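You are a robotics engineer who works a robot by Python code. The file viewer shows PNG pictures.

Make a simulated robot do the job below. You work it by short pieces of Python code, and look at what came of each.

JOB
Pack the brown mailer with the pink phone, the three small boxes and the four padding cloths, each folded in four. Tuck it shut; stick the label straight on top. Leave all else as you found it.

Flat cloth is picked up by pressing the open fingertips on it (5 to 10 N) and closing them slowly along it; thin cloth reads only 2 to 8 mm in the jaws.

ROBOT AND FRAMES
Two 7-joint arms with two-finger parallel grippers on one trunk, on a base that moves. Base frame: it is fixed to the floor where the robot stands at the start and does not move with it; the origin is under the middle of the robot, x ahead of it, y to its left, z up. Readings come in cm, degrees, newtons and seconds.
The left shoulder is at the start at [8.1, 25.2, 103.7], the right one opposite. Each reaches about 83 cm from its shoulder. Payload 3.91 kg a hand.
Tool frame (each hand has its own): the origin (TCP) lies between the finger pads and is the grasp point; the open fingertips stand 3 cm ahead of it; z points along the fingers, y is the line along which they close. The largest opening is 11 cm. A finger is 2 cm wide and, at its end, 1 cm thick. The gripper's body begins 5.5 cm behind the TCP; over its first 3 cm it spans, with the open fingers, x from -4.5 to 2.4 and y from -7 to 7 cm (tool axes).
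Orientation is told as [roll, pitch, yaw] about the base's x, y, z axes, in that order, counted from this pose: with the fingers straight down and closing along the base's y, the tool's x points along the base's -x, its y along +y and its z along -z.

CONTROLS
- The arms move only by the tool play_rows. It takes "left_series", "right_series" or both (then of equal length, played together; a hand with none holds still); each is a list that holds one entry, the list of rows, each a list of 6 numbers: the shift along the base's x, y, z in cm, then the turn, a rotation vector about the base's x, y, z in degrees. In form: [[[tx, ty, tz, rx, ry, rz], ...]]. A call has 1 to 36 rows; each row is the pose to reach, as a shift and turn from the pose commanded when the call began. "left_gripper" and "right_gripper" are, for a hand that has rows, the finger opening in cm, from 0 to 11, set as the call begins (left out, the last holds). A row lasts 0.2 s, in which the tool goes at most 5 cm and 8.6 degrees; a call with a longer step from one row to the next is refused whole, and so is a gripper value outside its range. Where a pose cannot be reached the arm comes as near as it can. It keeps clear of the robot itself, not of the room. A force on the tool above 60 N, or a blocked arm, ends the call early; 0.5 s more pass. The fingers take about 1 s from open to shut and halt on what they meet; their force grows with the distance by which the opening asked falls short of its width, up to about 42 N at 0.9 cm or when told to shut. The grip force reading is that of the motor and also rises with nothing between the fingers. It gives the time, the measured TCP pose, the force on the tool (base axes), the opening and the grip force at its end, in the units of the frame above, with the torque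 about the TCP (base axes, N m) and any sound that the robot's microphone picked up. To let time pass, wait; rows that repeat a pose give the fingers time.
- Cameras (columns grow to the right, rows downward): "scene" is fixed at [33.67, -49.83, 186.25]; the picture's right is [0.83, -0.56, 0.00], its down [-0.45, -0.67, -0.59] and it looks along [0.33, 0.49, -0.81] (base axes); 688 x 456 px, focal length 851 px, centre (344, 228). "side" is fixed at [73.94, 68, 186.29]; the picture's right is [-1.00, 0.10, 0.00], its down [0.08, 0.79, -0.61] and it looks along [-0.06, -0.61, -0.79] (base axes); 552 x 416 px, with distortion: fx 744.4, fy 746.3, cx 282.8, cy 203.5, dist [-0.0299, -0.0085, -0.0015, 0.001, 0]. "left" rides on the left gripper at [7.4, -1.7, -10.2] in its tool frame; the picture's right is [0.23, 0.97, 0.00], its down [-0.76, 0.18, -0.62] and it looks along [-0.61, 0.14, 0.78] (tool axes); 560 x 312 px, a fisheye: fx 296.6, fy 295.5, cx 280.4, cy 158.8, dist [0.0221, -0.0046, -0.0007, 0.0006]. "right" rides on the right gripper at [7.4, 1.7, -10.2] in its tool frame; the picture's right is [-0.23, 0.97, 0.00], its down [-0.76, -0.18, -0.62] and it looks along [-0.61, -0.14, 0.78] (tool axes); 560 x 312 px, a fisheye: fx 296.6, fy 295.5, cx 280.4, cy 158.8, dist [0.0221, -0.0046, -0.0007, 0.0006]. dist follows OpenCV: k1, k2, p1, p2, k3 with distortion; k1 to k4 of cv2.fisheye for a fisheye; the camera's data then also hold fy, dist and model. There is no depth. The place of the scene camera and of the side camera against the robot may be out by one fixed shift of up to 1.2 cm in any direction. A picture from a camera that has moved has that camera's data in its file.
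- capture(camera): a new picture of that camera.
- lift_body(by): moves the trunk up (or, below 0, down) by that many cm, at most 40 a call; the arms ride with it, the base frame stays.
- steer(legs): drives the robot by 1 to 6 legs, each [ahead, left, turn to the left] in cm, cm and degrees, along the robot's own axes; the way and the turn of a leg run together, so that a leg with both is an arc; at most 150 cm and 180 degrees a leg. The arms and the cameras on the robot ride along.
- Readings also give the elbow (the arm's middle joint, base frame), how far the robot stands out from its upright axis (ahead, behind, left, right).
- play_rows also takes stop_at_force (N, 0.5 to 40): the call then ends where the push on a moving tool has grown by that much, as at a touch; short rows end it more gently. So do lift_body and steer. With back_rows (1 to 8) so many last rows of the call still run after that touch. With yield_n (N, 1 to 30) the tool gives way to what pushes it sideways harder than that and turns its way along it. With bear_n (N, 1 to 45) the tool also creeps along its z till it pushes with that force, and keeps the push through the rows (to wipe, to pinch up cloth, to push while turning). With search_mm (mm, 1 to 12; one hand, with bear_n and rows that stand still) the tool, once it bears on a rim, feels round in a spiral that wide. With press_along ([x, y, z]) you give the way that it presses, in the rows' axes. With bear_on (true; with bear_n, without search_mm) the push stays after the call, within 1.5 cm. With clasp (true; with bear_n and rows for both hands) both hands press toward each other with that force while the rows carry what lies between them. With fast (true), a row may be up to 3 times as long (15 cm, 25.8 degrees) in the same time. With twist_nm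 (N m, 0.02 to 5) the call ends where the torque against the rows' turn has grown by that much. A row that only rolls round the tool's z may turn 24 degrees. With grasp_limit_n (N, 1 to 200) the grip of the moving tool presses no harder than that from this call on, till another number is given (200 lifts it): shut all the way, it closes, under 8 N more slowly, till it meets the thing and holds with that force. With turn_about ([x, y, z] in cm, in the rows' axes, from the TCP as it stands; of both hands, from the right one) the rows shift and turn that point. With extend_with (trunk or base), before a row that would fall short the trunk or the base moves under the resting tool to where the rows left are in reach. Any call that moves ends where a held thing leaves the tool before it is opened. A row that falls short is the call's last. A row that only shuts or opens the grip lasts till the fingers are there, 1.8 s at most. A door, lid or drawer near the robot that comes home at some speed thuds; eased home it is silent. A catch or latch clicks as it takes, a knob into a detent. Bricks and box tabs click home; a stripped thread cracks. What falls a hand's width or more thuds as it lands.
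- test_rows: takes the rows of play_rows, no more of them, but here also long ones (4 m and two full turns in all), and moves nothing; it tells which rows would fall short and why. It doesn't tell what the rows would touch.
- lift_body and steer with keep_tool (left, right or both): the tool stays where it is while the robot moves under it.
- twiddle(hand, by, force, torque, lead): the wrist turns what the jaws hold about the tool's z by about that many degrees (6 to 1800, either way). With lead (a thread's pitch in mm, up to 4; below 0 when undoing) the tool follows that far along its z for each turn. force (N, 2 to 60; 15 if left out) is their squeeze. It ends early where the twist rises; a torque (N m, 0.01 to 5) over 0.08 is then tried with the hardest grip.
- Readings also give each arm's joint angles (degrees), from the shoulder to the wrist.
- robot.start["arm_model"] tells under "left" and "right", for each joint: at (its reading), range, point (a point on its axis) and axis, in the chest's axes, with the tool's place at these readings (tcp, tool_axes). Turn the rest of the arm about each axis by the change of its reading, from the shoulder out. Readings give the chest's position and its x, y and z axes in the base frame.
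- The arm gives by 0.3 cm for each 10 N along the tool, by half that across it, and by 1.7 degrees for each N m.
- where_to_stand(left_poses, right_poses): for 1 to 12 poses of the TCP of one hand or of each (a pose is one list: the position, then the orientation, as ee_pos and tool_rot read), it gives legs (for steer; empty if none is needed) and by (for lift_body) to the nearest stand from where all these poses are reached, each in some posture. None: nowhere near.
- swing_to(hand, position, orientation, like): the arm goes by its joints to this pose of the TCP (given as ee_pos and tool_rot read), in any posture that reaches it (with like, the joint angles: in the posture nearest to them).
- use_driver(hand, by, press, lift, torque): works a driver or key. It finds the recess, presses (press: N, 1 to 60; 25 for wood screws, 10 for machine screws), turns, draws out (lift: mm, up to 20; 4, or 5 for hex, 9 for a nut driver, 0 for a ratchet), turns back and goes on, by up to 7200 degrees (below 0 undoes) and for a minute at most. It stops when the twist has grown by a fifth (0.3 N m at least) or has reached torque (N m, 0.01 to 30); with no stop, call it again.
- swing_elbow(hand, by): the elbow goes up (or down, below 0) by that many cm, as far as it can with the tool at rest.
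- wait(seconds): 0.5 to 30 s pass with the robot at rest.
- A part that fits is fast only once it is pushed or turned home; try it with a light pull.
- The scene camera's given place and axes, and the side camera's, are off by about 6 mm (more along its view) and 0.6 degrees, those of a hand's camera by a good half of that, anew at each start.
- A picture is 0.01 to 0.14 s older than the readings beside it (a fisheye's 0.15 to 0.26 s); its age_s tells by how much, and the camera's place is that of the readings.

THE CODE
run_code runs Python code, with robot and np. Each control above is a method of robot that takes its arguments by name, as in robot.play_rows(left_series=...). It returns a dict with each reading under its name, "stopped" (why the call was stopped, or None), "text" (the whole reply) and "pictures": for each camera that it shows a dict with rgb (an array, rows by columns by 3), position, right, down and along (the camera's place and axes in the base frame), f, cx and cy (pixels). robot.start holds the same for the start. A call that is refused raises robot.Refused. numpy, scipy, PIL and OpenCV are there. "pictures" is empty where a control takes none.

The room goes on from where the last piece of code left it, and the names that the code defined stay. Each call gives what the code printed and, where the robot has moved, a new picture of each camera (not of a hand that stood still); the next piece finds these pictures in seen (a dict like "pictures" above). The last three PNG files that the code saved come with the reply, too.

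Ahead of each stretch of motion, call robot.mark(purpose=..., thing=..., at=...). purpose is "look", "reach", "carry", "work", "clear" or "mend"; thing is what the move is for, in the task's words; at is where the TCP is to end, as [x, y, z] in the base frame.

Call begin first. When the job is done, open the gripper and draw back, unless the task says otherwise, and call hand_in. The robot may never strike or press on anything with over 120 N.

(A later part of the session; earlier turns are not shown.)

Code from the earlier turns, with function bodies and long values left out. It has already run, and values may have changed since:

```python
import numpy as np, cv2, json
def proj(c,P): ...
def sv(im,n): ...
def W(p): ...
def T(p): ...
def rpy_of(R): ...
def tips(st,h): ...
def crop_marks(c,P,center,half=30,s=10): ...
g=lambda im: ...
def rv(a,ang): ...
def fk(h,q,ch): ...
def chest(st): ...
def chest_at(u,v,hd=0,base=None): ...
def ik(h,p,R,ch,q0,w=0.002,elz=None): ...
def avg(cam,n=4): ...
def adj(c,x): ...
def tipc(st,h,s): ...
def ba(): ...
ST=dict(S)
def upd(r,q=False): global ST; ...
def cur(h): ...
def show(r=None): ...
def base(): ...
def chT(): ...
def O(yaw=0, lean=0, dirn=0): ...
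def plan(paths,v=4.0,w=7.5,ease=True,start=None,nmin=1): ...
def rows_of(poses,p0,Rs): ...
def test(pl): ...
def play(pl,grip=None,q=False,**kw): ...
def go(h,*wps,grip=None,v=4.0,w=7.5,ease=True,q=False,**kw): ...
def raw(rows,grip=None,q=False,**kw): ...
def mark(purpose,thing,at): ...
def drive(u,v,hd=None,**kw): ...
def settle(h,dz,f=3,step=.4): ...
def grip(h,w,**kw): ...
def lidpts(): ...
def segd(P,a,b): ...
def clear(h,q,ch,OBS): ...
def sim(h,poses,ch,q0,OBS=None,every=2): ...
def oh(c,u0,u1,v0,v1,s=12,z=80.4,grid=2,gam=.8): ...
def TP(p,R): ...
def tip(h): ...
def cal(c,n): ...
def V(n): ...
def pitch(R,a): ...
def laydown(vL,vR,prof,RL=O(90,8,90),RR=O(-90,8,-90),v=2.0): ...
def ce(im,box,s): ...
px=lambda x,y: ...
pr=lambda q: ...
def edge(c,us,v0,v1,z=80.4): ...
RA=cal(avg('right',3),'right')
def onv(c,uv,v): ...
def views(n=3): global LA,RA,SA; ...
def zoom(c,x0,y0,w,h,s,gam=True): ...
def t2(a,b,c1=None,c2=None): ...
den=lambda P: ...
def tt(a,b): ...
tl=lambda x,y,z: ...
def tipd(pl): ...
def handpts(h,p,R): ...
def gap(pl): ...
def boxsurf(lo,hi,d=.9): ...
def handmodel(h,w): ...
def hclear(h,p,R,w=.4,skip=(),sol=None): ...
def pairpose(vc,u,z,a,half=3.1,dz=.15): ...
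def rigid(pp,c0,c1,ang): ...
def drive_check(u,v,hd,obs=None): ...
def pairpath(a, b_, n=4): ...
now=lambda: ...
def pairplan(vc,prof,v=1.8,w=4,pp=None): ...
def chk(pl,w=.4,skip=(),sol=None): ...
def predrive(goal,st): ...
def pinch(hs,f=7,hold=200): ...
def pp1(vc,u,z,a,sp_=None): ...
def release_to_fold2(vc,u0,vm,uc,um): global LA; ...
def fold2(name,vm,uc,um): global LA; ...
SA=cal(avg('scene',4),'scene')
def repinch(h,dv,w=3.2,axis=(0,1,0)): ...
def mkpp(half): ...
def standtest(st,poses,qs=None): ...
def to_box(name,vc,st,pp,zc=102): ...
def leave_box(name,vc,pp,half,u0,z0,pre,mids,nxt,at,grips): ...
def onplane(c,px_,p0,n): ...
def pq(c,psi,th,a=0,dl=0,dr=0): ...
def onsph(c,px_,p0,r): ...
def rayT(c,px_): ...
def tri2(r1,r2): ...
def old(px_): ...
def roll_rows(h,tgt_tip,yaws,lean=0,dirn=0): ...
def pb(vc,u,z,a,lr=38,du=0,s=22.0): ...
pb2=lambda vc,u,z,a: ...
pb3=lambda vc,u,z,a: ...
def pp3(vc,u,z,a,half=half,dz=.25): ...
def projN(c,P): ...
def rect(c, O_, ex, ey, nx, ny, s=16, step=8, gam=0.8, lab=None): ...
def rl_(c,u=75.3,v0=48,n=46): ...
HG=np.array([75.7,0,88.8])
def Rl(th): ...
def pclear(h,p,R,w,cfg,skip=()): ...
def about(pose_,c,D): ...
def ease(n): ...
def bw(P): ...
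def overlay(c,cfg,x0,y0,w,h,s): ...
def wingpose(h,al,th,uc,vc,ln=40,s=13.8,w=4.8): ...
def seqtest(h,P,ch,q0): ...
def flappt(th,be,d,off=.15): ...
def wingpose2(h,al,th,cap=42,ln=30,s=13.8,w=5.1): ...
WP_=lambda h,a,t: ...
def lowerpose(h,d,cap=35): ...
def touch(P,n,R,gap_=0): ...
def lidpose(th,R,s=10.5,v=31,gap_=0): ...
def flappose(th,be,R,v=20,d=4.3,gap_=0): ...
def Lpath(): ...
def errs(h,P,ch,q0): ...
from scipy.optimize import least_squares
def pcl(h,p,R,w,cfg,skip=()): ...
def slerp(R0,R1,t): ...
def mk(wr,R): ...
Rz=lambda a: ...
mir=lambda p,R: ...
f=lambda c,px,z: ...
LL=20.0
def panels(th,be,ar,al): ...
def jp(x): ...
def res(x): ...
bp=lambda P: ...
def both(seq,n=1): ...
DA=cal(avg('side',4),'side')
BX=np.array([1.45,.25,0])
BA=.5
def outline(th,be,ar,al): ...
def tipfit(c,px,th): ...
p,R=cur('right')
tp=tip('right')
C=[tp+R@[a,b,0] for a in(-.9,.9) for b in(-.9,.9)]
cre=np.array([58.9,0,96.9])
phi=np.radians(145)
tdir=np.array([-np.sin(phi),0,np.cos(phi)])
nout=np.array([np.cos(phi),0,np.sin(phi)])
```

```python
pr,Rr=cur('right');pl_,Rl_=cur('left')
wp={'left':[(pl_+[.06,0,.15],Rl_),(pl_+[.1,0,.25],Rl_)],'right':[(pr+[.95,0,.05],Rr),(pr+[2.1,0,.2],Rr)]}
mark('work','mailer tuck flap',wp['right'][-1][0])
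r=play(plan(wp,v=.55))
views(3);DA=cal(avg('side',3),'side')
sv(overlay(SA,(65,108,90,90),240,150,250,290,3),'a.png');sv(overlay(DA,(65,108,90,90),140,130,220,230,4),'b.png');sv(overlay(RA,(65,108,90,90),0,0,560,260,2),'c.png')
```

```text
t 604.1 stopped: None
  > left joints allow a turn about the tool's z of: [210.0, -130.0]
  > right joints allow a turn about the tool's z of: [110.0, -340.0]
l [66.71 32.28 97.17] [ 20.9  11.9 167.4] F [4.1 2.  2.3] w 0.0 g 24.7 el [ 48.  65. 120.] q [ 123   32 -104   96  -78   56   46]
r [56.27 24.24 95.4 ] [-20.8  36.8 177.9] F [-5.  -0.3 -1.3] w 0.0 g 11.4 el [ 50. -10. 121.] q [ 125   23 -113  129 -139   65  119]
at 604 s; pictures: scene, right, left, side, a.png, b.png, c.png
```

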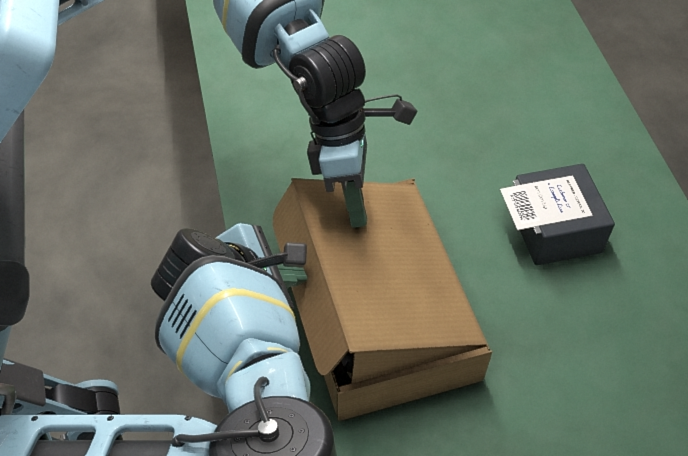

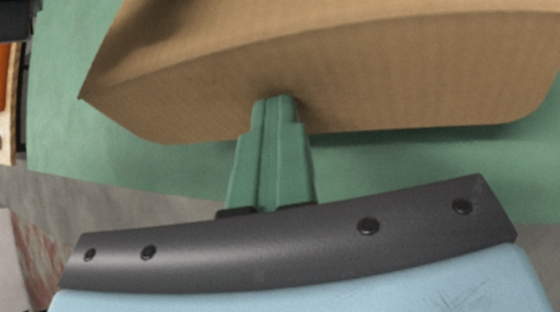

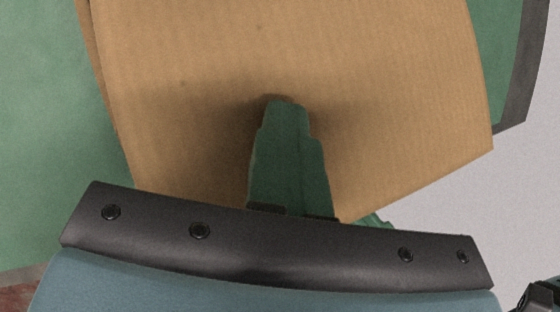

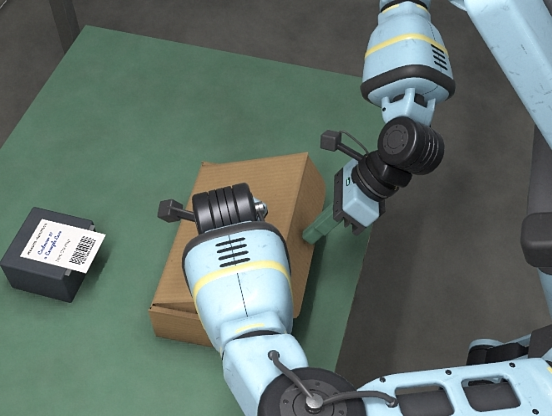

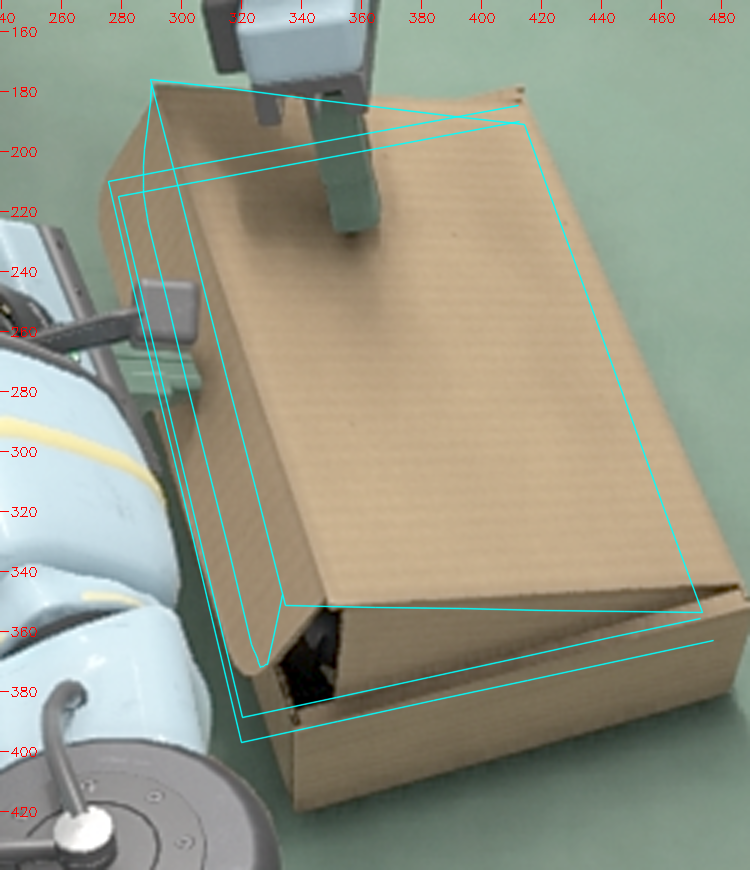

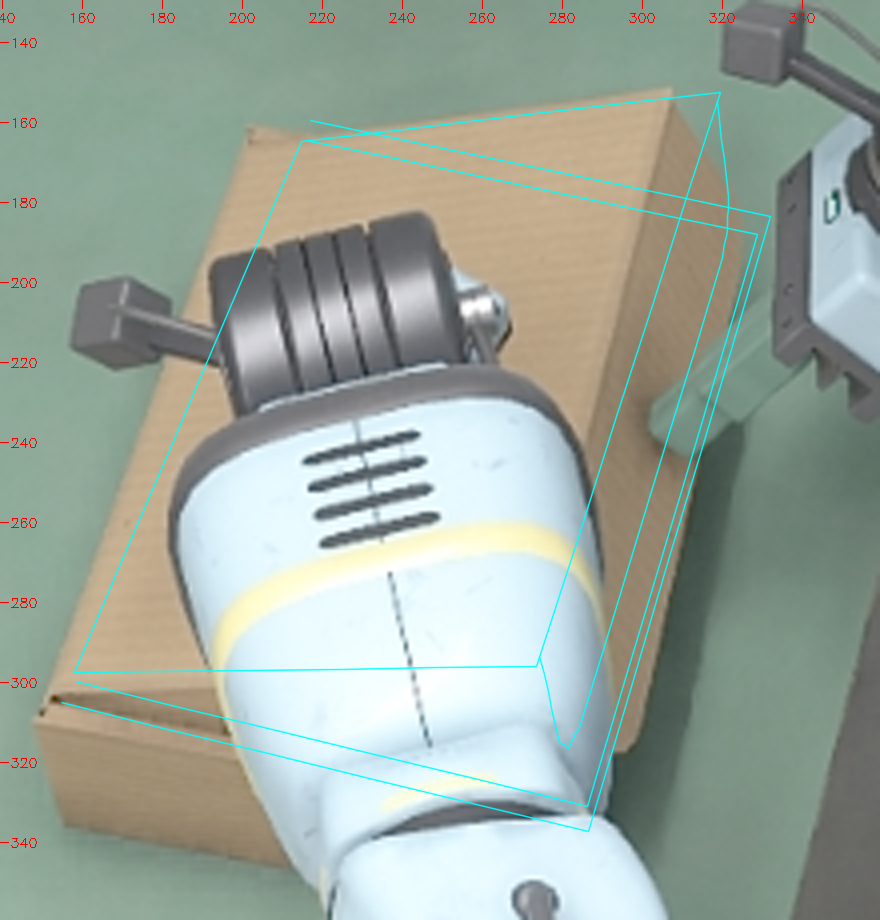

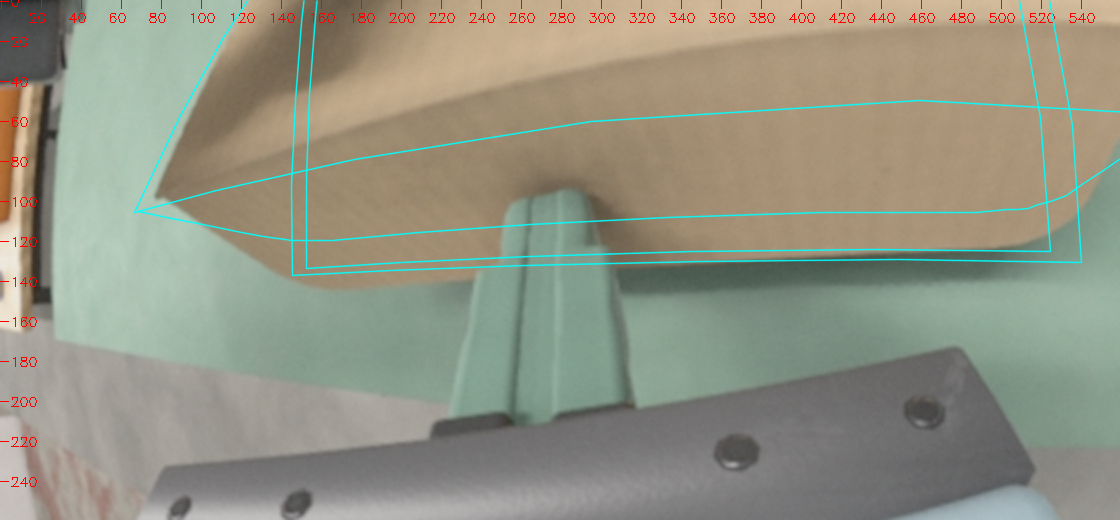

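```python
views(4);DA=cal(avg('side',4),'side')
def cornerfit(obs,x0):
    def mdl(x,k):
        global BX,BA
        BX=np.array([x[0],x[1],0]);BA=x[2];R=Rl(x[3])
        P={'rr':[76.2,10.1,88.7],'rl':[76.2,40.1,88.7],'fr':[55.6,10.1,88.7],'frb':[55.6,10.1,80.3],'rrb':[76.2,10.1,80.3],'rlb':[76.2,40.1,80.3],'cr':HG+R@[0,11.5,20.35],'cl':HG+R@[0,38.8,20.35]}[k]
        return bw(P)
    s=least_squares(lambda x:np.concatenate([np.array(proj(c,W(mdl(x,k))))-px for c,k,px in obs]),x0,diff_step=1e-3)
    mdl(s.x,'rr');print(s.x.round(2),s.fun.reshape(-1,2).round(1).tolist());return s.x
x=cornerfit([(SA,'rr',(491.5,350)),(SA,'rl',(414,178.5)),(SA,'frb',(338,420)),(SA,'fr',(337.5,392.5)),(SA,'rrb',(483,380)),(SA,'cr',(348.5,351)),(SA,'cl',(290.5,178)),(DA,'rr',(201.5,160.5)),(DA,'rl',(148,309.5)),(DA,'rlb',(155,335)),(DA,'cr',(307.5,151.5))],[2.7,.8,4,66])
print(tipfit(SA,(275,235),x[3]),tipfit(DA,(320,200),x[3]),tipfit(DA,(302,305),x[3]),tipfit(RA,(200,142.5),x[3]),tipfit(RA,(450,125),x[3]))
sv(overlay(SA,(x[3],86,90,90),240,150,270,290,3),'a.png');sv(overlay(DA,(x[3],86,90,90),140,130,220,230,4),'b.png')
ib=lambda P:rv([0,0,1],np.radians(-BA))@(np.array(P,float)-BX-[65.5,25.2,0])+[65.5,25.2,0]
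for h in('left','right'): print(h,ib(tip(h)).round(2),(Rl(x[3]).T@(ib(tip(h))-HG)).round(2))
```

```text
[ 2.97  0.73  3.77 67.11] [[0.3, 1.4], [0.3, -0.1], [0.2, 0.9], [0.5, 0.9], [0.0, 0.5], [0.6, -1.4], [0.8, 0.2], [0.5, 1.1], [-0.0, 0.5], [0.5, 1.6], [0.8, 1.8]]
(np.float64(0.4), np.float64(83.0)) (np.float64(0.3), np.float64(89.5)) (np.float64(0.4), np.float64(82.0)) (np.float64(0.6), np.float64(84.5)) (np.float64(0.5), np.float64(83.5))
left [64.42 30.46 94.43] [ 0.62 30.46 13.  ]
right [55.   25.2  93.15] [-4.22 25.2  21.18]
at 604 s; pictures: a.png, b.png
```

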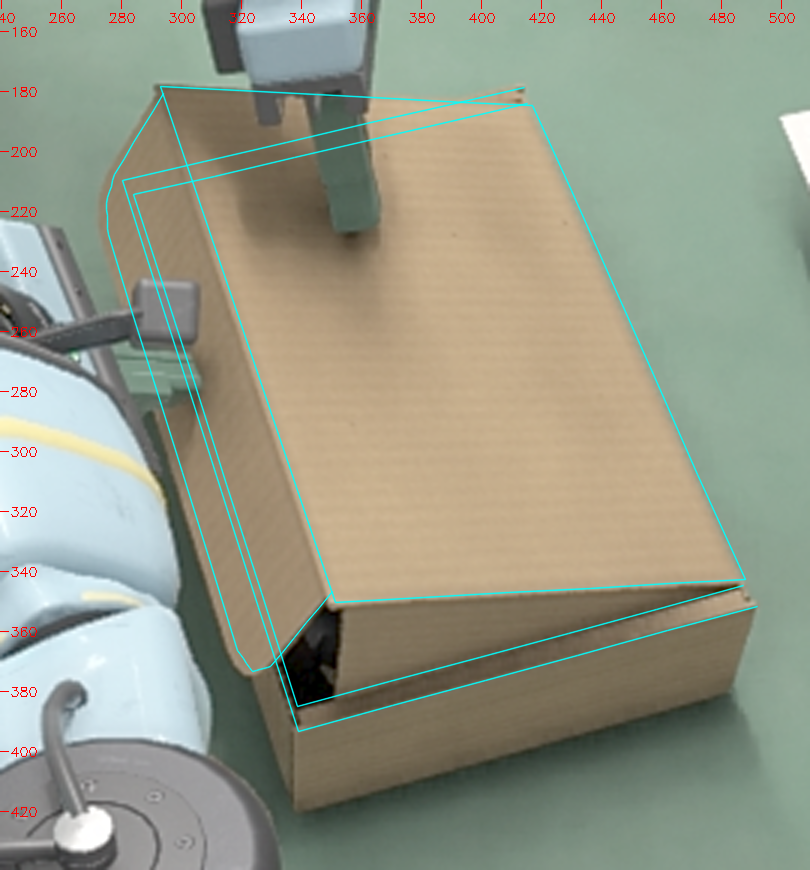

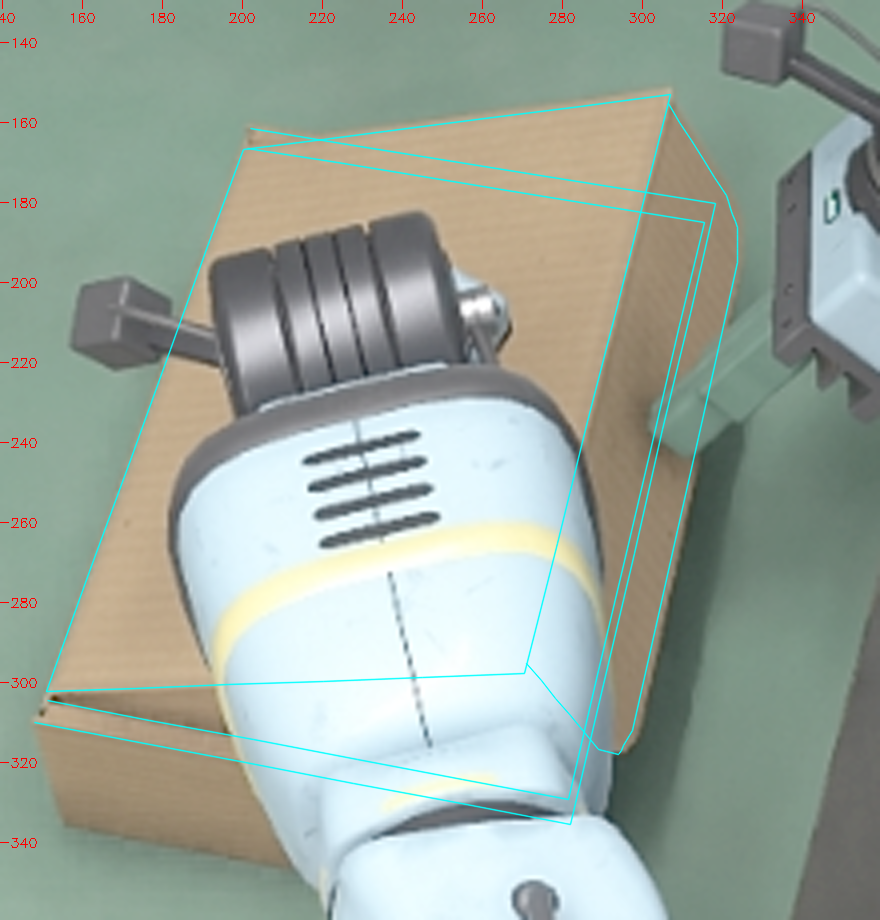

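```python
TH=67.1
RLb=Rz(-BA)@cur('left')[1];RFb=Rz(-BA)@cur('right')[1];RLid=cur('left')[1];RFl=cur('right')[1]
n_=Rl(TH)[:,0];h_=max(-n_@(RLb@[a,b,0]) for a in(-.95,.95) for b in(-.95,.95));G0=.62-.15-h_;print('G0',G0)
cc=min(([a,b,0] for a in(-.95,.95) for b in(-.95,.95)),key=lambda c:n_@(RLb@c));print('left contact corner',(RLb@cc).round(2))
def Lp(th,s,v,g=0): p,_=lidpose(th,RLb,s=s,v=v,gap_=G0+g);return (bw(p),RLid)
cU=max((RFb@[a,b,0] for a in(-.9,.9) for b in(-.9,.9)),key=lambda c:c[0]);print('right corner',cU.round(2))
def Rp(th,phi,r=3.62,v=25.2,dz=0):
    K=HG+Rl(th)@[0,0,20.3];a=np.radians(phi);c=K+r*np.array([-np.sin(a),0,np.cos(a)])-.21*np.array([np.cos(a),0,np.sin(a)])
    t=c-cU;t[1]=v;t[2]+=dz;return TP(bw(t),RFl)
print(Rp(TH,151)[0],cur('right')[0],Lp(TH,13,30.46)[0],cur('left')[0])
wp={'left':[Lp(66.2,13,30.46),Lp(65.3,13,30.46,.15),Lp(65.3,8.5,27.8,.5),Lp(65.3,4.3,25.4,.4),Lp(65.3,4.0,25.2,0)],
    'right':[Rp(66.2,141),Rp(65.3,130),Rp(65.3,130),Rp(65.3,130),Rp(65.3,130)]}
pl={h:plan({h:wp[h][:2]},v=.7,ease=False,nmin=3)[h] for h in wp}
rest=plan({'left':wp['left'][2:]},v=2.0,start={'left':wp['left'][1]})['left']
pl['left']+=rest;pl['right']+=[wp['right'][-1]]*len(rest)
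print([p.round(1) for p,_ in pl['left']],gap(pl));t=test(pl)
if 'every row' in t:
    mark('mend','mailer lid (brace it near the hinge)',wp['left'][-1][0])
    r=play(pl)
    views(3);DA=cal(avg('side',3),'side')
    sv(overlay(SA,(65.3,65,90,90),240,150,270,290,3),'a.png');sv(overlay(DA,(65.3,65,90,90),140,130,220,230,4),'b.png')
```

```text
G0 -0.2395443518145286
left contact corner [-0.57  1.09 -0.53]
right corner [ 0.82 -0.93  0.28]
[56.33 24.24 95.39] [56.27 24.24 95.4 ] [66.71 32.28 97.17] [66.71 32.28 97.17]
[array([66.8, 32.3, 97.3]), array([66.9, 32.3, 97.5]), array([67. , 32.3, 97.7]), array([67.7, 31.9, 97.5]), array([69. , 31.2, 97. ]), array([70.6, 30.3, 96.4]), array([72.3, 29.5, 95.8]), array([74. , 28.7, 95.2]), array([75.1, 27.9, 94.5]), array([75.4, 27.6, 93.8])] [9.1, 9.4, 9.4, 9.6, 10.0, 10.5, 11.3, 12.3, 12.9, 12.9]
10 rows: every row is in reach
t 606.6 stopped: None
  > left joints allow a turn about the tool's z of: [200.0, -160.0]
  > right joints allow a turn about the tool's z of: [110.0, -150.0]
l [75.32 27.57 93.92] [ 21.2  11.6 167.3] F [0.1 1.7 5.2] w 0.0 g 24.7 el [ 51.  56. 116.] q [ 115   15 -101   65  -73   59   30]
r [55.76 24.29 96.93] [-21.   37.3 177.8] F [-0.4  1.6  0.6] w 0.0 g 10.8 el [ 50. -11. 122.] q [ 126   23 -111  131 -138   66  119]
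at 607 s; pictures: scene, right, left, side, a.png, b.png
```

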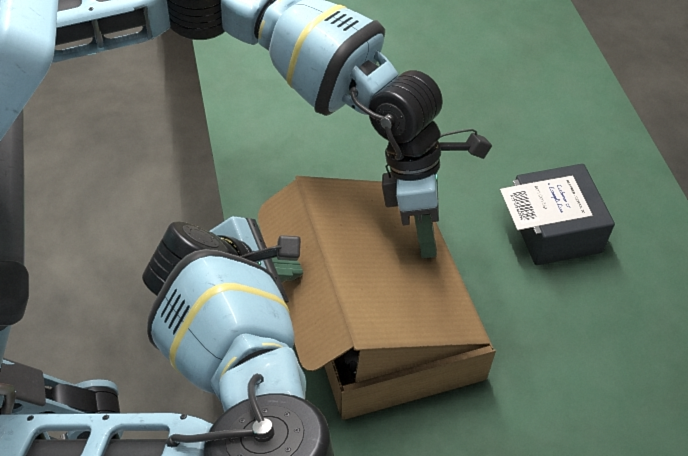

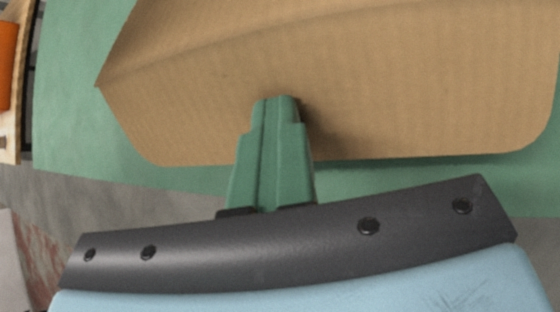

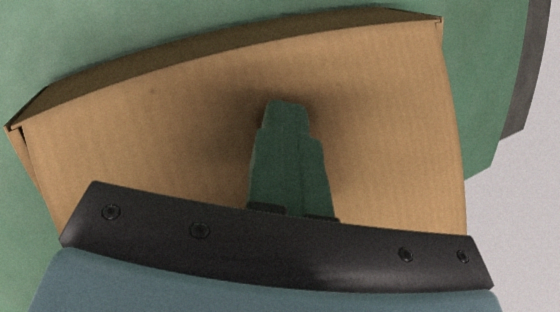

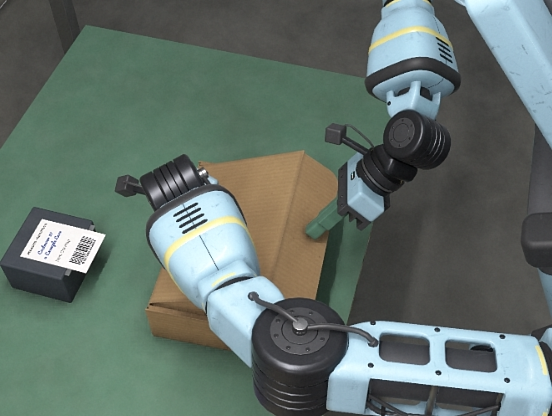

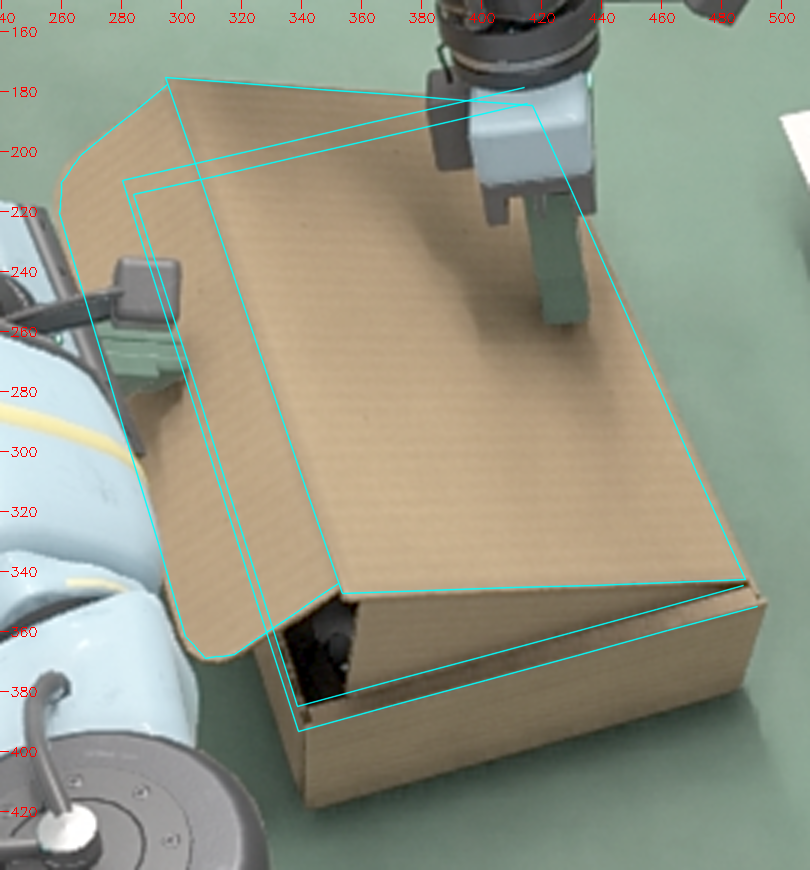

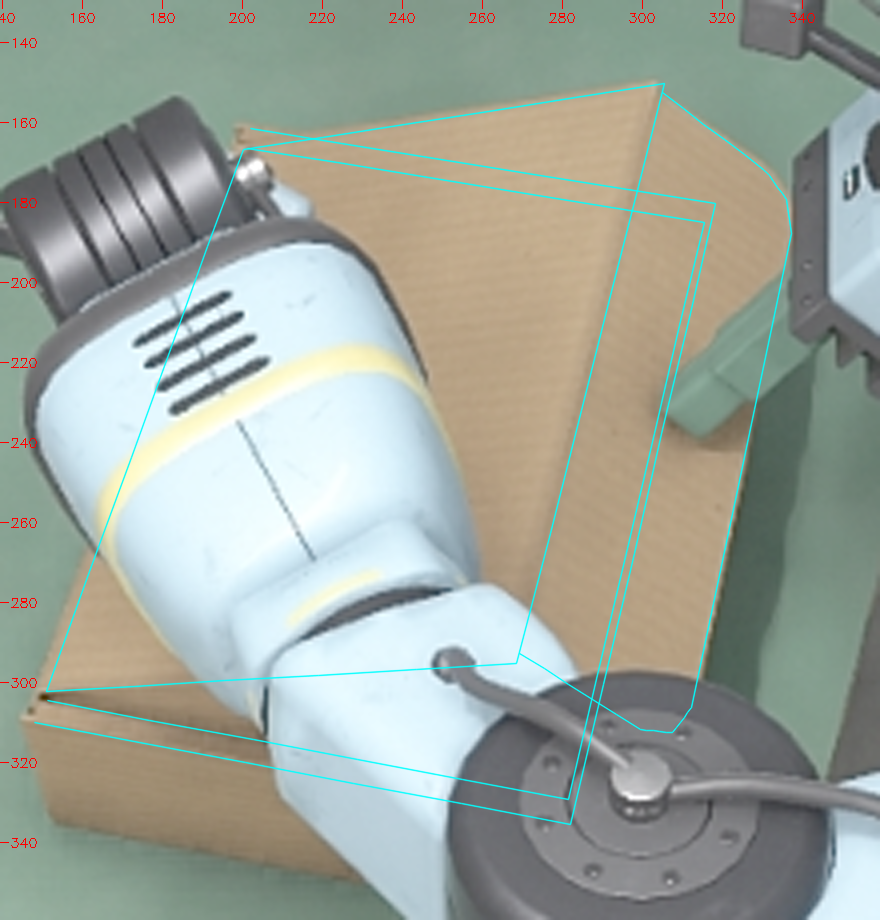

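```python
BX=np.array([3.33,.78,0]);BA=3.85
print(Rp(66.3,127)[0],cur('right')[0])
wp={'right':[Rp(65,138,v=25.8),Rp(64,152,v=26.1),Rp(63.2,164,v=26.1),Rp(63,175,v=26.1)]}
wp['right'][-1]=(wp['right'][-1][0]+[.15,0,0],RFl)
print([p.round(2) for p,_ in wp['right']])
mark('work','mailer tuck flap',wp['right'][-1][0])
r=play(plan(wp,v=.6))
views(3);DA=cal(avg('side',3),'side')
sv(overlay(SA,(64,110,90,90),240,150,270,290,3),'a.png');sv(overlay(DA,(64,110,90,90),140,130,220,230,4),'b.png');sv(overlay(RA,(64,110,90,90),0,0,560,260,2),'c.png')
```

```text
[55.61 24.2  96.58] [55.76 24.29 96.93]
[array([56.26, 24.85, 96.51]), array([57.14, 25.21, 96.37]), array([57.99, 25.26, 96.38]), array([58.86, 25.31, 96.35])]
t 608.6 stopped: None
  > right joints allow a turn about the tool's z of: [120.0, -340.0]
l [75.55 27.59 93.86] [ 21.   12.2 167.4] F [6.3 1.6 2.5] w 0.0 g 25.4 el [ 51.  56. 116.] q [ 115   15 -101   65  -74   59   30]
r [58.48 25.26 96.38] [-20.9  36.6 178.1] F [-9.  -0.1  2.3] w 0.0 g 10.0 el [ 50. -10. 121.] q [ 126   22 -112  124 -136   62  115]
at 609 s; pictures: scene, right, side, a.png, b.png, c.png
```

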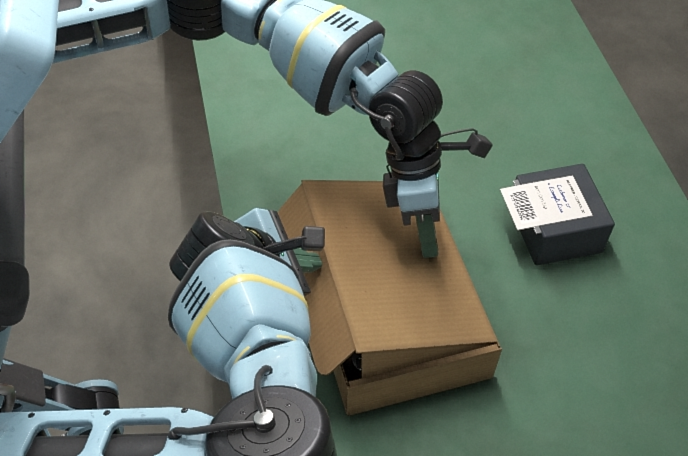

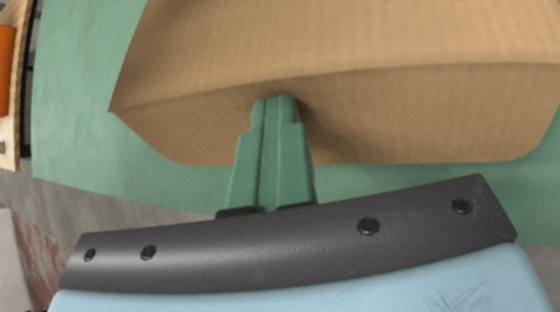

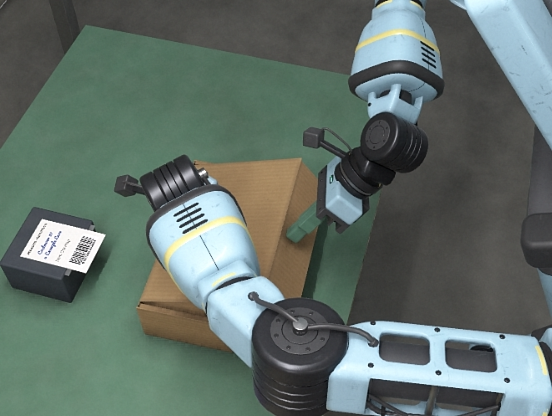

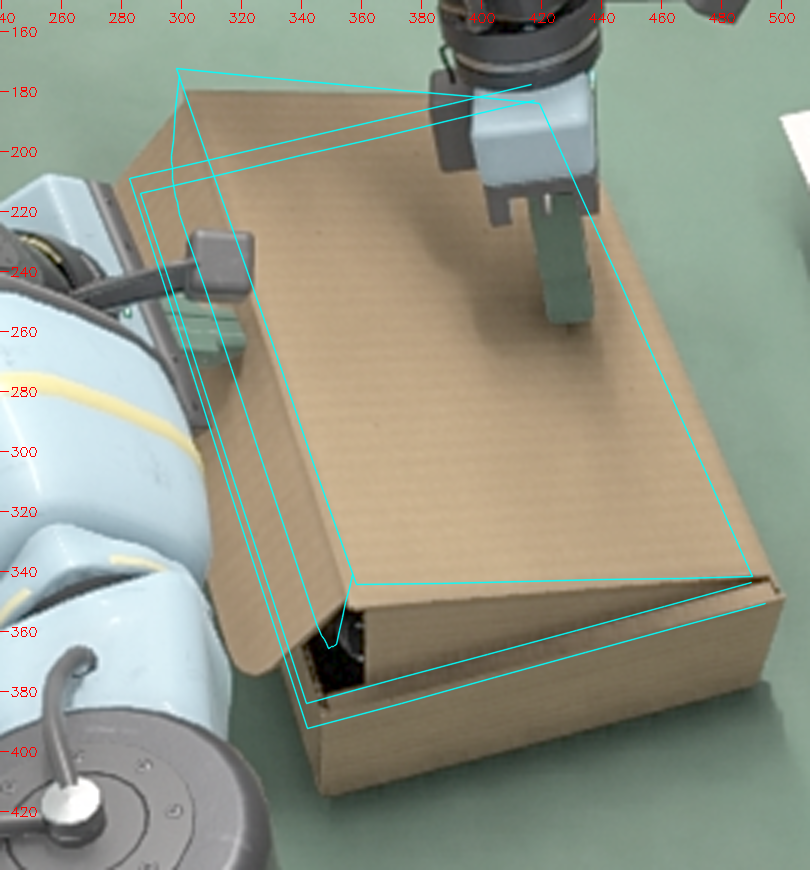

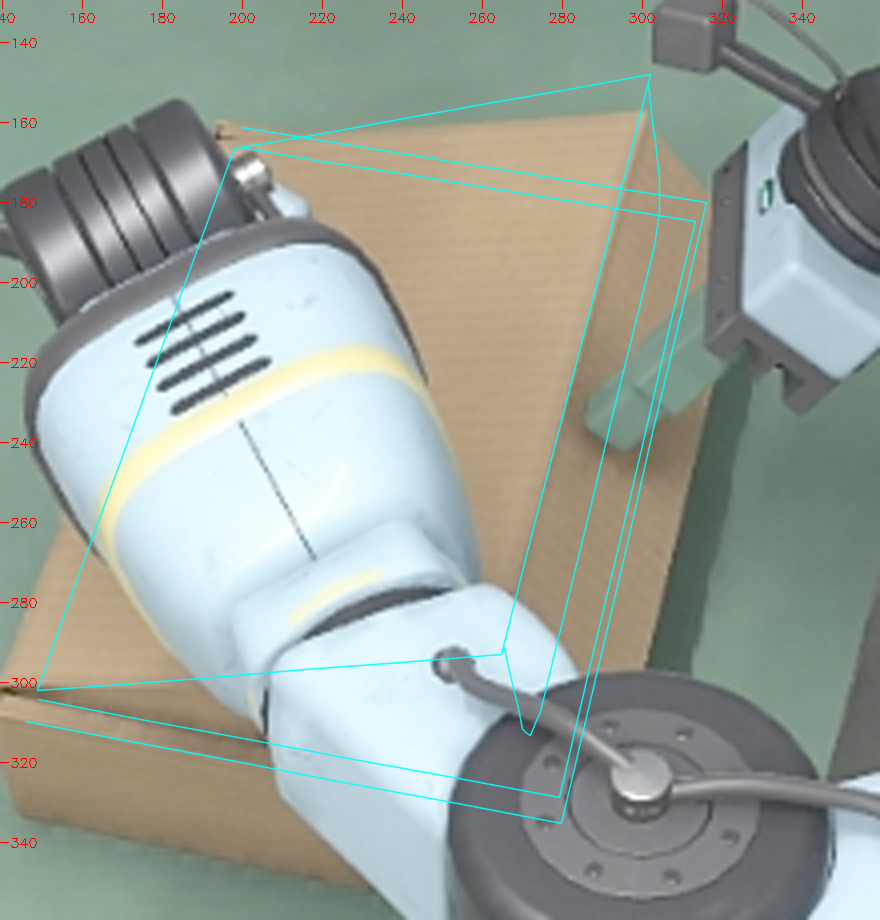

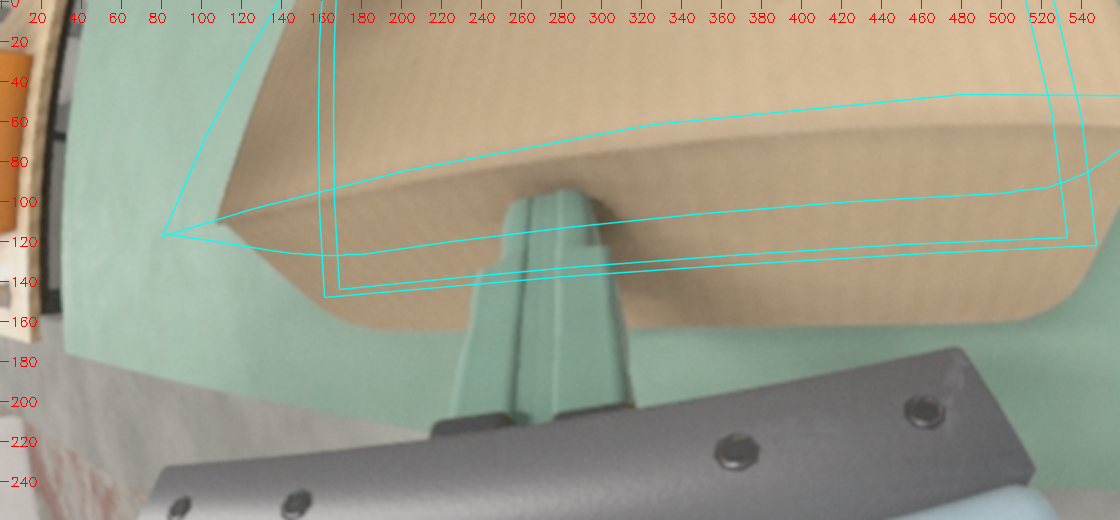

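```python
views(4);DA=cal(avg('side',4),'side');LA=cal(avg('left',3),'left')
sv(zoom(SA,300,330,210,95,5),'a.png');sv(zoom(DA,125,150,190,200,4),'b.png');sv(zoom(LA,0,0,560,200,2),'c.png')
x=cornerfit([(SA,'rr',(501,347.5)),(SA,'frb',(347.5,414.5)),(SA,'fr',(346,388)),(SA,'rrb',(493.5,377)),(SA,'cr',(355.5,352.5)),(SA,'cl',(302,180.5)),(DA,'rr',(193.5,160)),(DA,'rl',(136.5,307.5)),(DA,'rlb',(144,334)),(DA,'cr',(302,157.5))],[4.3,.8,3,70])
print(tipfit(SA,(312,352),x[3]),tipfit(DA,(302,290),x[3]),tipfit(RA,(200,164),x[3]),tipfit(RA,(450,160.5),x[3]))
for h in('left','right'): print(h,ib(tip(h)).round(2),(Rl(x[3]).T@(ib(tip(h))-HG)).round(2))
```

```text
[ 4.6   1.01  2.82 71.02] [[0.8, 1.2], [0.1, 1.3], [2.0, 0.1], [-1.0, 0.9], [0.1, -2.0], [-1.2, -0.2], [0.8, 0.3], [-0.5, 0.1], [0.2, 0.3], [0.1, 1.7]]
(np.float64(0.1), np.float64(71.5)) (np.float64(0.5), np.float64(72.0)) (np.float64(0.9), np.float64(73.5)) (np.float64(1.4), np.float64(72.5))
left [71.29 25.11 91.12] [ 0.62 25.11  5.35]
right [55.6  25.75 94.13] [-1.64 25.75 21.16]
at 609 s; pictures: a.png, b.png, c.png
```

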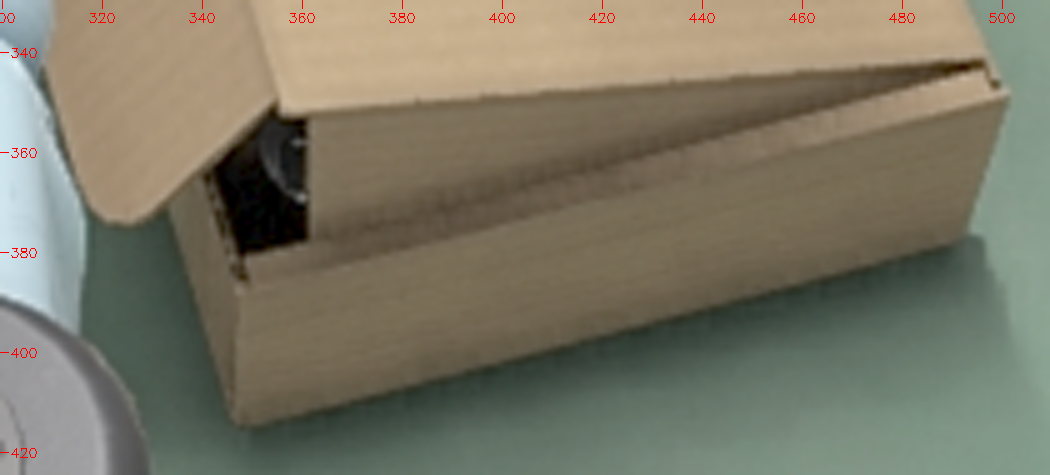

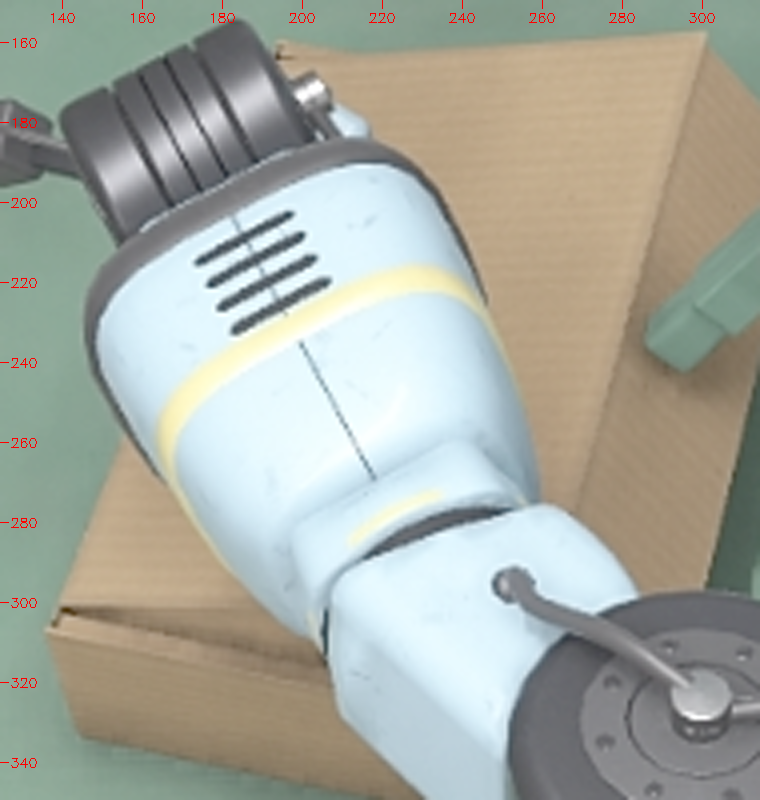

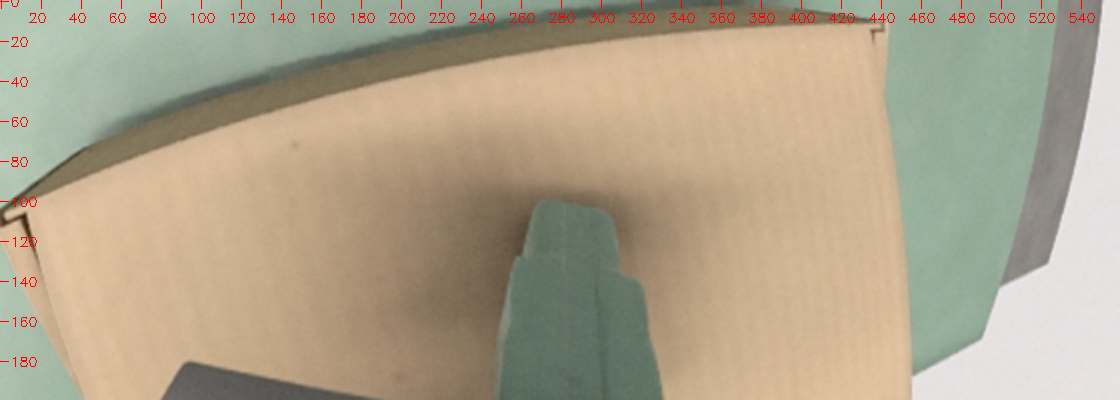

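```python
ch0=chT();qL=np.array(ST['left_joint angles'],float)
def fing(w,s):
    P=[]
    for l_,h_ in(([-.92,w/2,1],[.92,w/2+.92,2.95]),([-1.25,w/2,-3.3],[1.25,w/2+1.5,1])):
        g=np.array(np.meshgrid(*[np.linspace(l_[i],h_[i],(3,2,9)[i]) for i in range(3)])).reshape(3,-1).T;g[:,1]*=s;P.append(g)
    return np.vstack(P)
WALL=76.25
def brace(R,w,th,vA=25.0,gA=0,gB=0):
    sA=1 if R[0,1]>0 else -1
    A=fing(w,sA)@R.T;B=fing(w,-sA)@R.T;n=Rl(th)[:,0];p=np.array([73.,25,91])
    for _ in range(30):
        dB=((p+B-HG)@n).min()-(.15+G0)-gB;p[2]-=dB/n[2]
        low=(p+A)[:,2]<88.85
        if not low.any(): return None
        k=np.where(low,(p+A)[:,0],1e3).argmin();p[0]+=.7*(WALL+gA-(p+A)[k,0]);p[1]+=vA-(p+A)[k,1]
    kb=((p+B-HG)@n).argmin()
    return p,(p+A)[k],(p+A)[:,2].min(),Rl(th).T@(p+B[kb]-HG)
for lean,dirn in((30,95),(40,90),(40,100),(50,90),(50,100)):
  for yaw in(135,125):
    for w in(6,7.5):
        R=O(yaw,lean,dirn);b=brace(R,w,64)
        if b is None: print(lean,dirn,yaw,w,'none');continue
        p=b[0];Rw=Rz(BA)@R;q,e=ik('left',bw(p),Rw,ch0,qL)
        print(lean,dirn,yaw,w,'tcp',p.round(1),'A',b[1].round(1),'Amin',b[2].round(1),'B',b[3].round(1),'err',round(e,1),q.round().astype(int))
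```

```text
30 95 135 6 none
30 95 135 7.5 none
30 95 125 6 none
30 95 125 7.5 none
40 90 135 6 tcp [74.8 24.1 92. ] A [76.2 25.  88.7] Amin 87.6 B [-0.1 21.1  4.6] err 0.0 [104   7 -86  39 -63  64 -21]
40 90 135 7.5 tcp [74.2 23.6 92.2] A [76.2 25.  88.8] Amin 87.4 B [-0.1 20.2  5.7] err 0.0 [104   8 -86  42 -63  63 -19]
40 90 125 6 none
40 90 125 7.5 none
40 100 135 6 none
40 100 135 7.5 tcp [73.2 23.6 93. ] A [76.2 25.  88.7] Amin 88.5 B [-0.1 20.   6.7] err 0.0 [106  15 -90  58 -70  52  -9]
40 100 125 6 none
40 100 125 7.5 none
50 90 135 6 tcp [75.  23.4 91.4] A [76.2 25.  88.8] Amin 86.9 B [-0.1 20.2  4.3] err 0.0 [ 99   7 -79  36 -58  62 -29]
50 90 135 7.5 tcp [74.5 22.7 91.5] A [76.2 25.  88.8] Amin 86.6 B [-0.1 19.1  5.5] err 0.0 [ 99   7 -79  39 -59  61 -27]
50 90 125 6 tcp [74.3 25.3 92.2] A [76.2 25.  88.7] Amin 88.0 B [-0.1 22.4  5.3] err 0.0 [ 99  12 -78  44 -60  61 -36]
50 90 125 7.5 tcp [73.7 24.8 92.5] A [76.2 25.  88.8] Amin 87.9 B [-0.1 21.7  6.7] err 0.0 [ 99  13 -79  48 -60  60 -34]
50 100 135 6 tcp [74.4 24.6 91.9] A [76.2 25.  88.8] Amin 87.7 B [-0.1 21.2  4.7] err 0.0 [ 99  17 -82  56 -65  49 -20]
50 100 135 7.5 tcp [73.8 24.  92.1] A [76.2 25.  88.8] Amin 87.6 B [-0.1 20.3  5.9] err 0.0 [ 99  17 -82  58 -66  48 -19]
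50 100 125 6 none
50 100 125 7.5 none
at 609 s; pictures: none, as the robot has not moved
```

```python
RB=O(138,45,95);WB=7.5
for th in(62,64,68,73,80,88):
    b=brace(RB,WB,th);p=b[0]
    Pm=p+handmodel('left',WB)@RB.T;body=handmodel('left',WB)[:,2]<-3.3
    print(th,'tcp',p.round(2),'A',b[1].round(1),'Amin',b[2].round(1),'B',b[3].round(1),'body gap',((Pm[body]-HG)@Rl(th)[:,0]).min().round(1),Pm[body][:,2].min().round(1))
def Bp(th,gA=0,gB=0,vA=24.5):
    p=brace(RB,WB,th,vA=vA)[0];return (bw(p+[gA,0,gB]),Rz(BA)@RB)
pl0,Rl0=cur('left')
wpa={'left':[(pl0+[-.1,0,.3],Rl0),(pl0+[.2,0,2.2],slerp(Rl0,Rz(BA)@RB,.2))],'right':[Rp(70,135,r=1.5,v=25.75),Rp(69,127,r=2.0,v=25.75)]}
pa=plan(wpa,v=1.0);test(pa)
pb=plan({'left':[Bp(64,1.2,2.6),Bp(64,.9,.1)]},v=2.5,start={'left':wpa['left'][-1]})
test({'left':pa['left']+pb['left']})
for p,R in pb['left']:
    print(p.round(1),[pclear('left',ib(p),Rz(-BA)@R,w,(69,58,88,88)) for w in(3,7.5)])
```

```text
62 tcp [74.25 23.59 92.09] A [76.2 25.  88.8] Amin 87.3 B [-0.1 19.9  5.6] body gap 1.7 91.6
64 tcp [74.52 23.09 91.74] A [76.2 25.  88.6] Amin 86.9 B [-0.1 19.4  5.2] body gap 1.6 91.3
68 tcp [74.55 22.72 91.34] A [76.2 25.  88.6] Amin 86.5 B [-0.1 19.   5. ] body gap 1.6 90.9
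73 tcp [74.59 22.34 90.87] A [76.2 25.  88.5] Amin 86.1 B [-0.1 18.6  4.8] body gap 1.5 90.4
80 tcp [74.65 21.58 90.27] A [76.2 25.  88.6] Amin 85.5 B [-0.1 17.9  4.6] body gap 1.1 89.8
88 tcp [74.72 20.82 89.62] A [76.2 25.  88.7] Amin 84.8 B [-0.1 17.1  4.5] body gap 0.4 89.2
4 rows: every row is in reach
10 rows: every row is in reach
[76.4 27.1 96. ] [(1.6, 'lid'), (1.1, 'lid')]
[77.6 26.3 96. ] [(2.0, 'lid'), (1.5, 'lid')]
[79.  25.3 95.7] [(2.3, 'lid'), (1.8, 'lid')]
[80.3 24.2 94.9] [(2.1, 'lid'), (2.1, 'lid')]
[80.3 24.1 92.9] [(0.6, 'lid'), (1.4, 'lid')]
[80.1 24.1 91.8] [(-0.2, 'back'), (0.6, 'lid')]
at 609 s; pictures: scene, side
```

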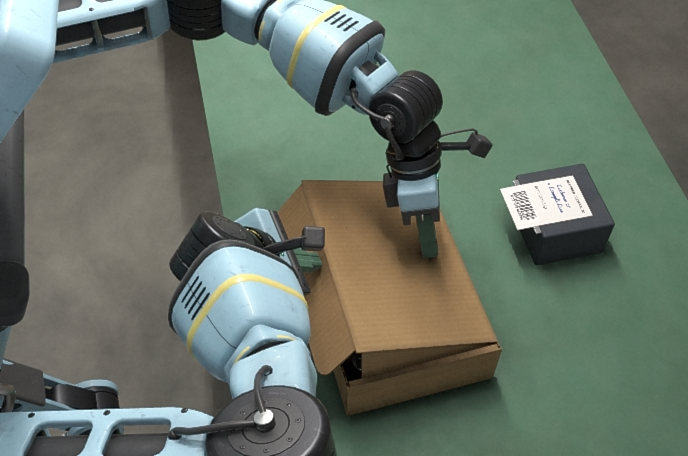

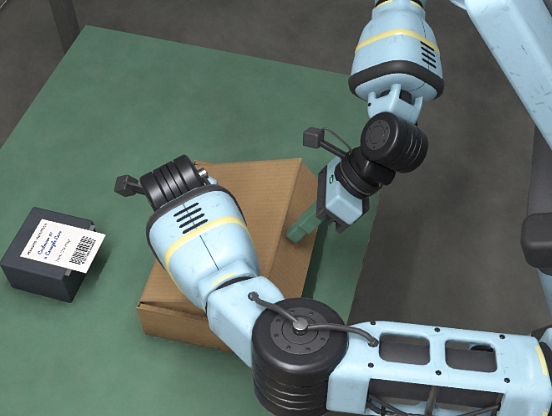

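```python
g=gap({'left':pb['left'],'right':[wpa['right'][-1]]*len(pb['left'])});print(g)
if min(g)>3:
    mark('mend','mailer (brace it from behind)',pb['left'][-1][0])
    r=play(pa)
    if not r['stopped']:
        r=play(plan({'left':[Bp(64,1.2,2.6),Bp(64,.9,.1)]},v=2.2),{'left':WB})
    views(3);DA=cal(avg('side',3),'side');LA=cal(avg('left',3),'left')
    sv(overlay(SA,(69,58,90,90),240,150,270,290,3),'a.png');sv(overlay(DA,(69,58,90,90),110,130,240,230,4),'b.png');sv(overlay(LA,(69,58,90,90),0,0,560,260,2),'c.png')
```

```text
[12.0, 12.7, 13.4, 13.9, 13.3, 12.9]
t 610.2 stopped: None
  > left joints allow a turn about the tool's z of: [190.0, -170.0]
  > right joints allow a turn about the tool's z of: [110.0, -340.0]
l [75.48 27.53 95.88] [ 23.9  15.3 163.7] F [ 1.1  1.  -0.7] w 0.0 g 24.3 el [ 51.  57. 116.] q [115  18 -98  67 -72  58  25]
r [58.21 25.26 96.64] [-20.8  37.1 177.7] F [0.3 1.5 0.4] w 0.0 g 10.4 el [ 50. -10. 121.] q [ 126   22 -111  125 -136   63  116]
t 611.9 stopped: None
  > left joints allow a turn about the tool's z of: [150.0, -200.0]
l [80.19 24.09 91.77] [ 34.4  31.  150.4] F [ 1.1  1.  -0.5] w 7.51 g 0.0 el [ 51.  51. 109.] q [102   7 -83  40 -62  58 -21]
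r [58.21 25.26 96.64] [-20.8  37.1 177.7] F [-0.3  2.   0.2] w 0.0 g 11.1 el [ 50. -10. 121.] q [ 126   22 -111  125 -136   63  116]
Traceback (most recent call last):
  File "code213", line 9, in <module>
    sv(overlay(SA,(69,58,90,90),240,150,270,290,3),'a.png');sv(overlay(DA,(69,58,90,90),110,130,240,230,4),'b.png');sv(overlay(LA,(69,58,90,90),0,0,560,260,2),'c.png')
       ~~~~~~~^^^^^^^^^^^^^^^^^^^^^^^^^^^^^^^^^^^^
  File "code173", line 16, in overlay
    im=zoom(c,x0,y0,w,h,s)
  File "code48", line 10, in zoom
    im=cv2.resize((g(c['rgb']) if gam else c['rgb'])[y0:y0+h,x0:x0+w],None,fx=s,fy=s,interpolation=cv2.INTER_CUBIC)
                   ~^^^^^^^^^^
TypeError: 'list' object is not callable
at 612 s; pictures: scene, left, side
```

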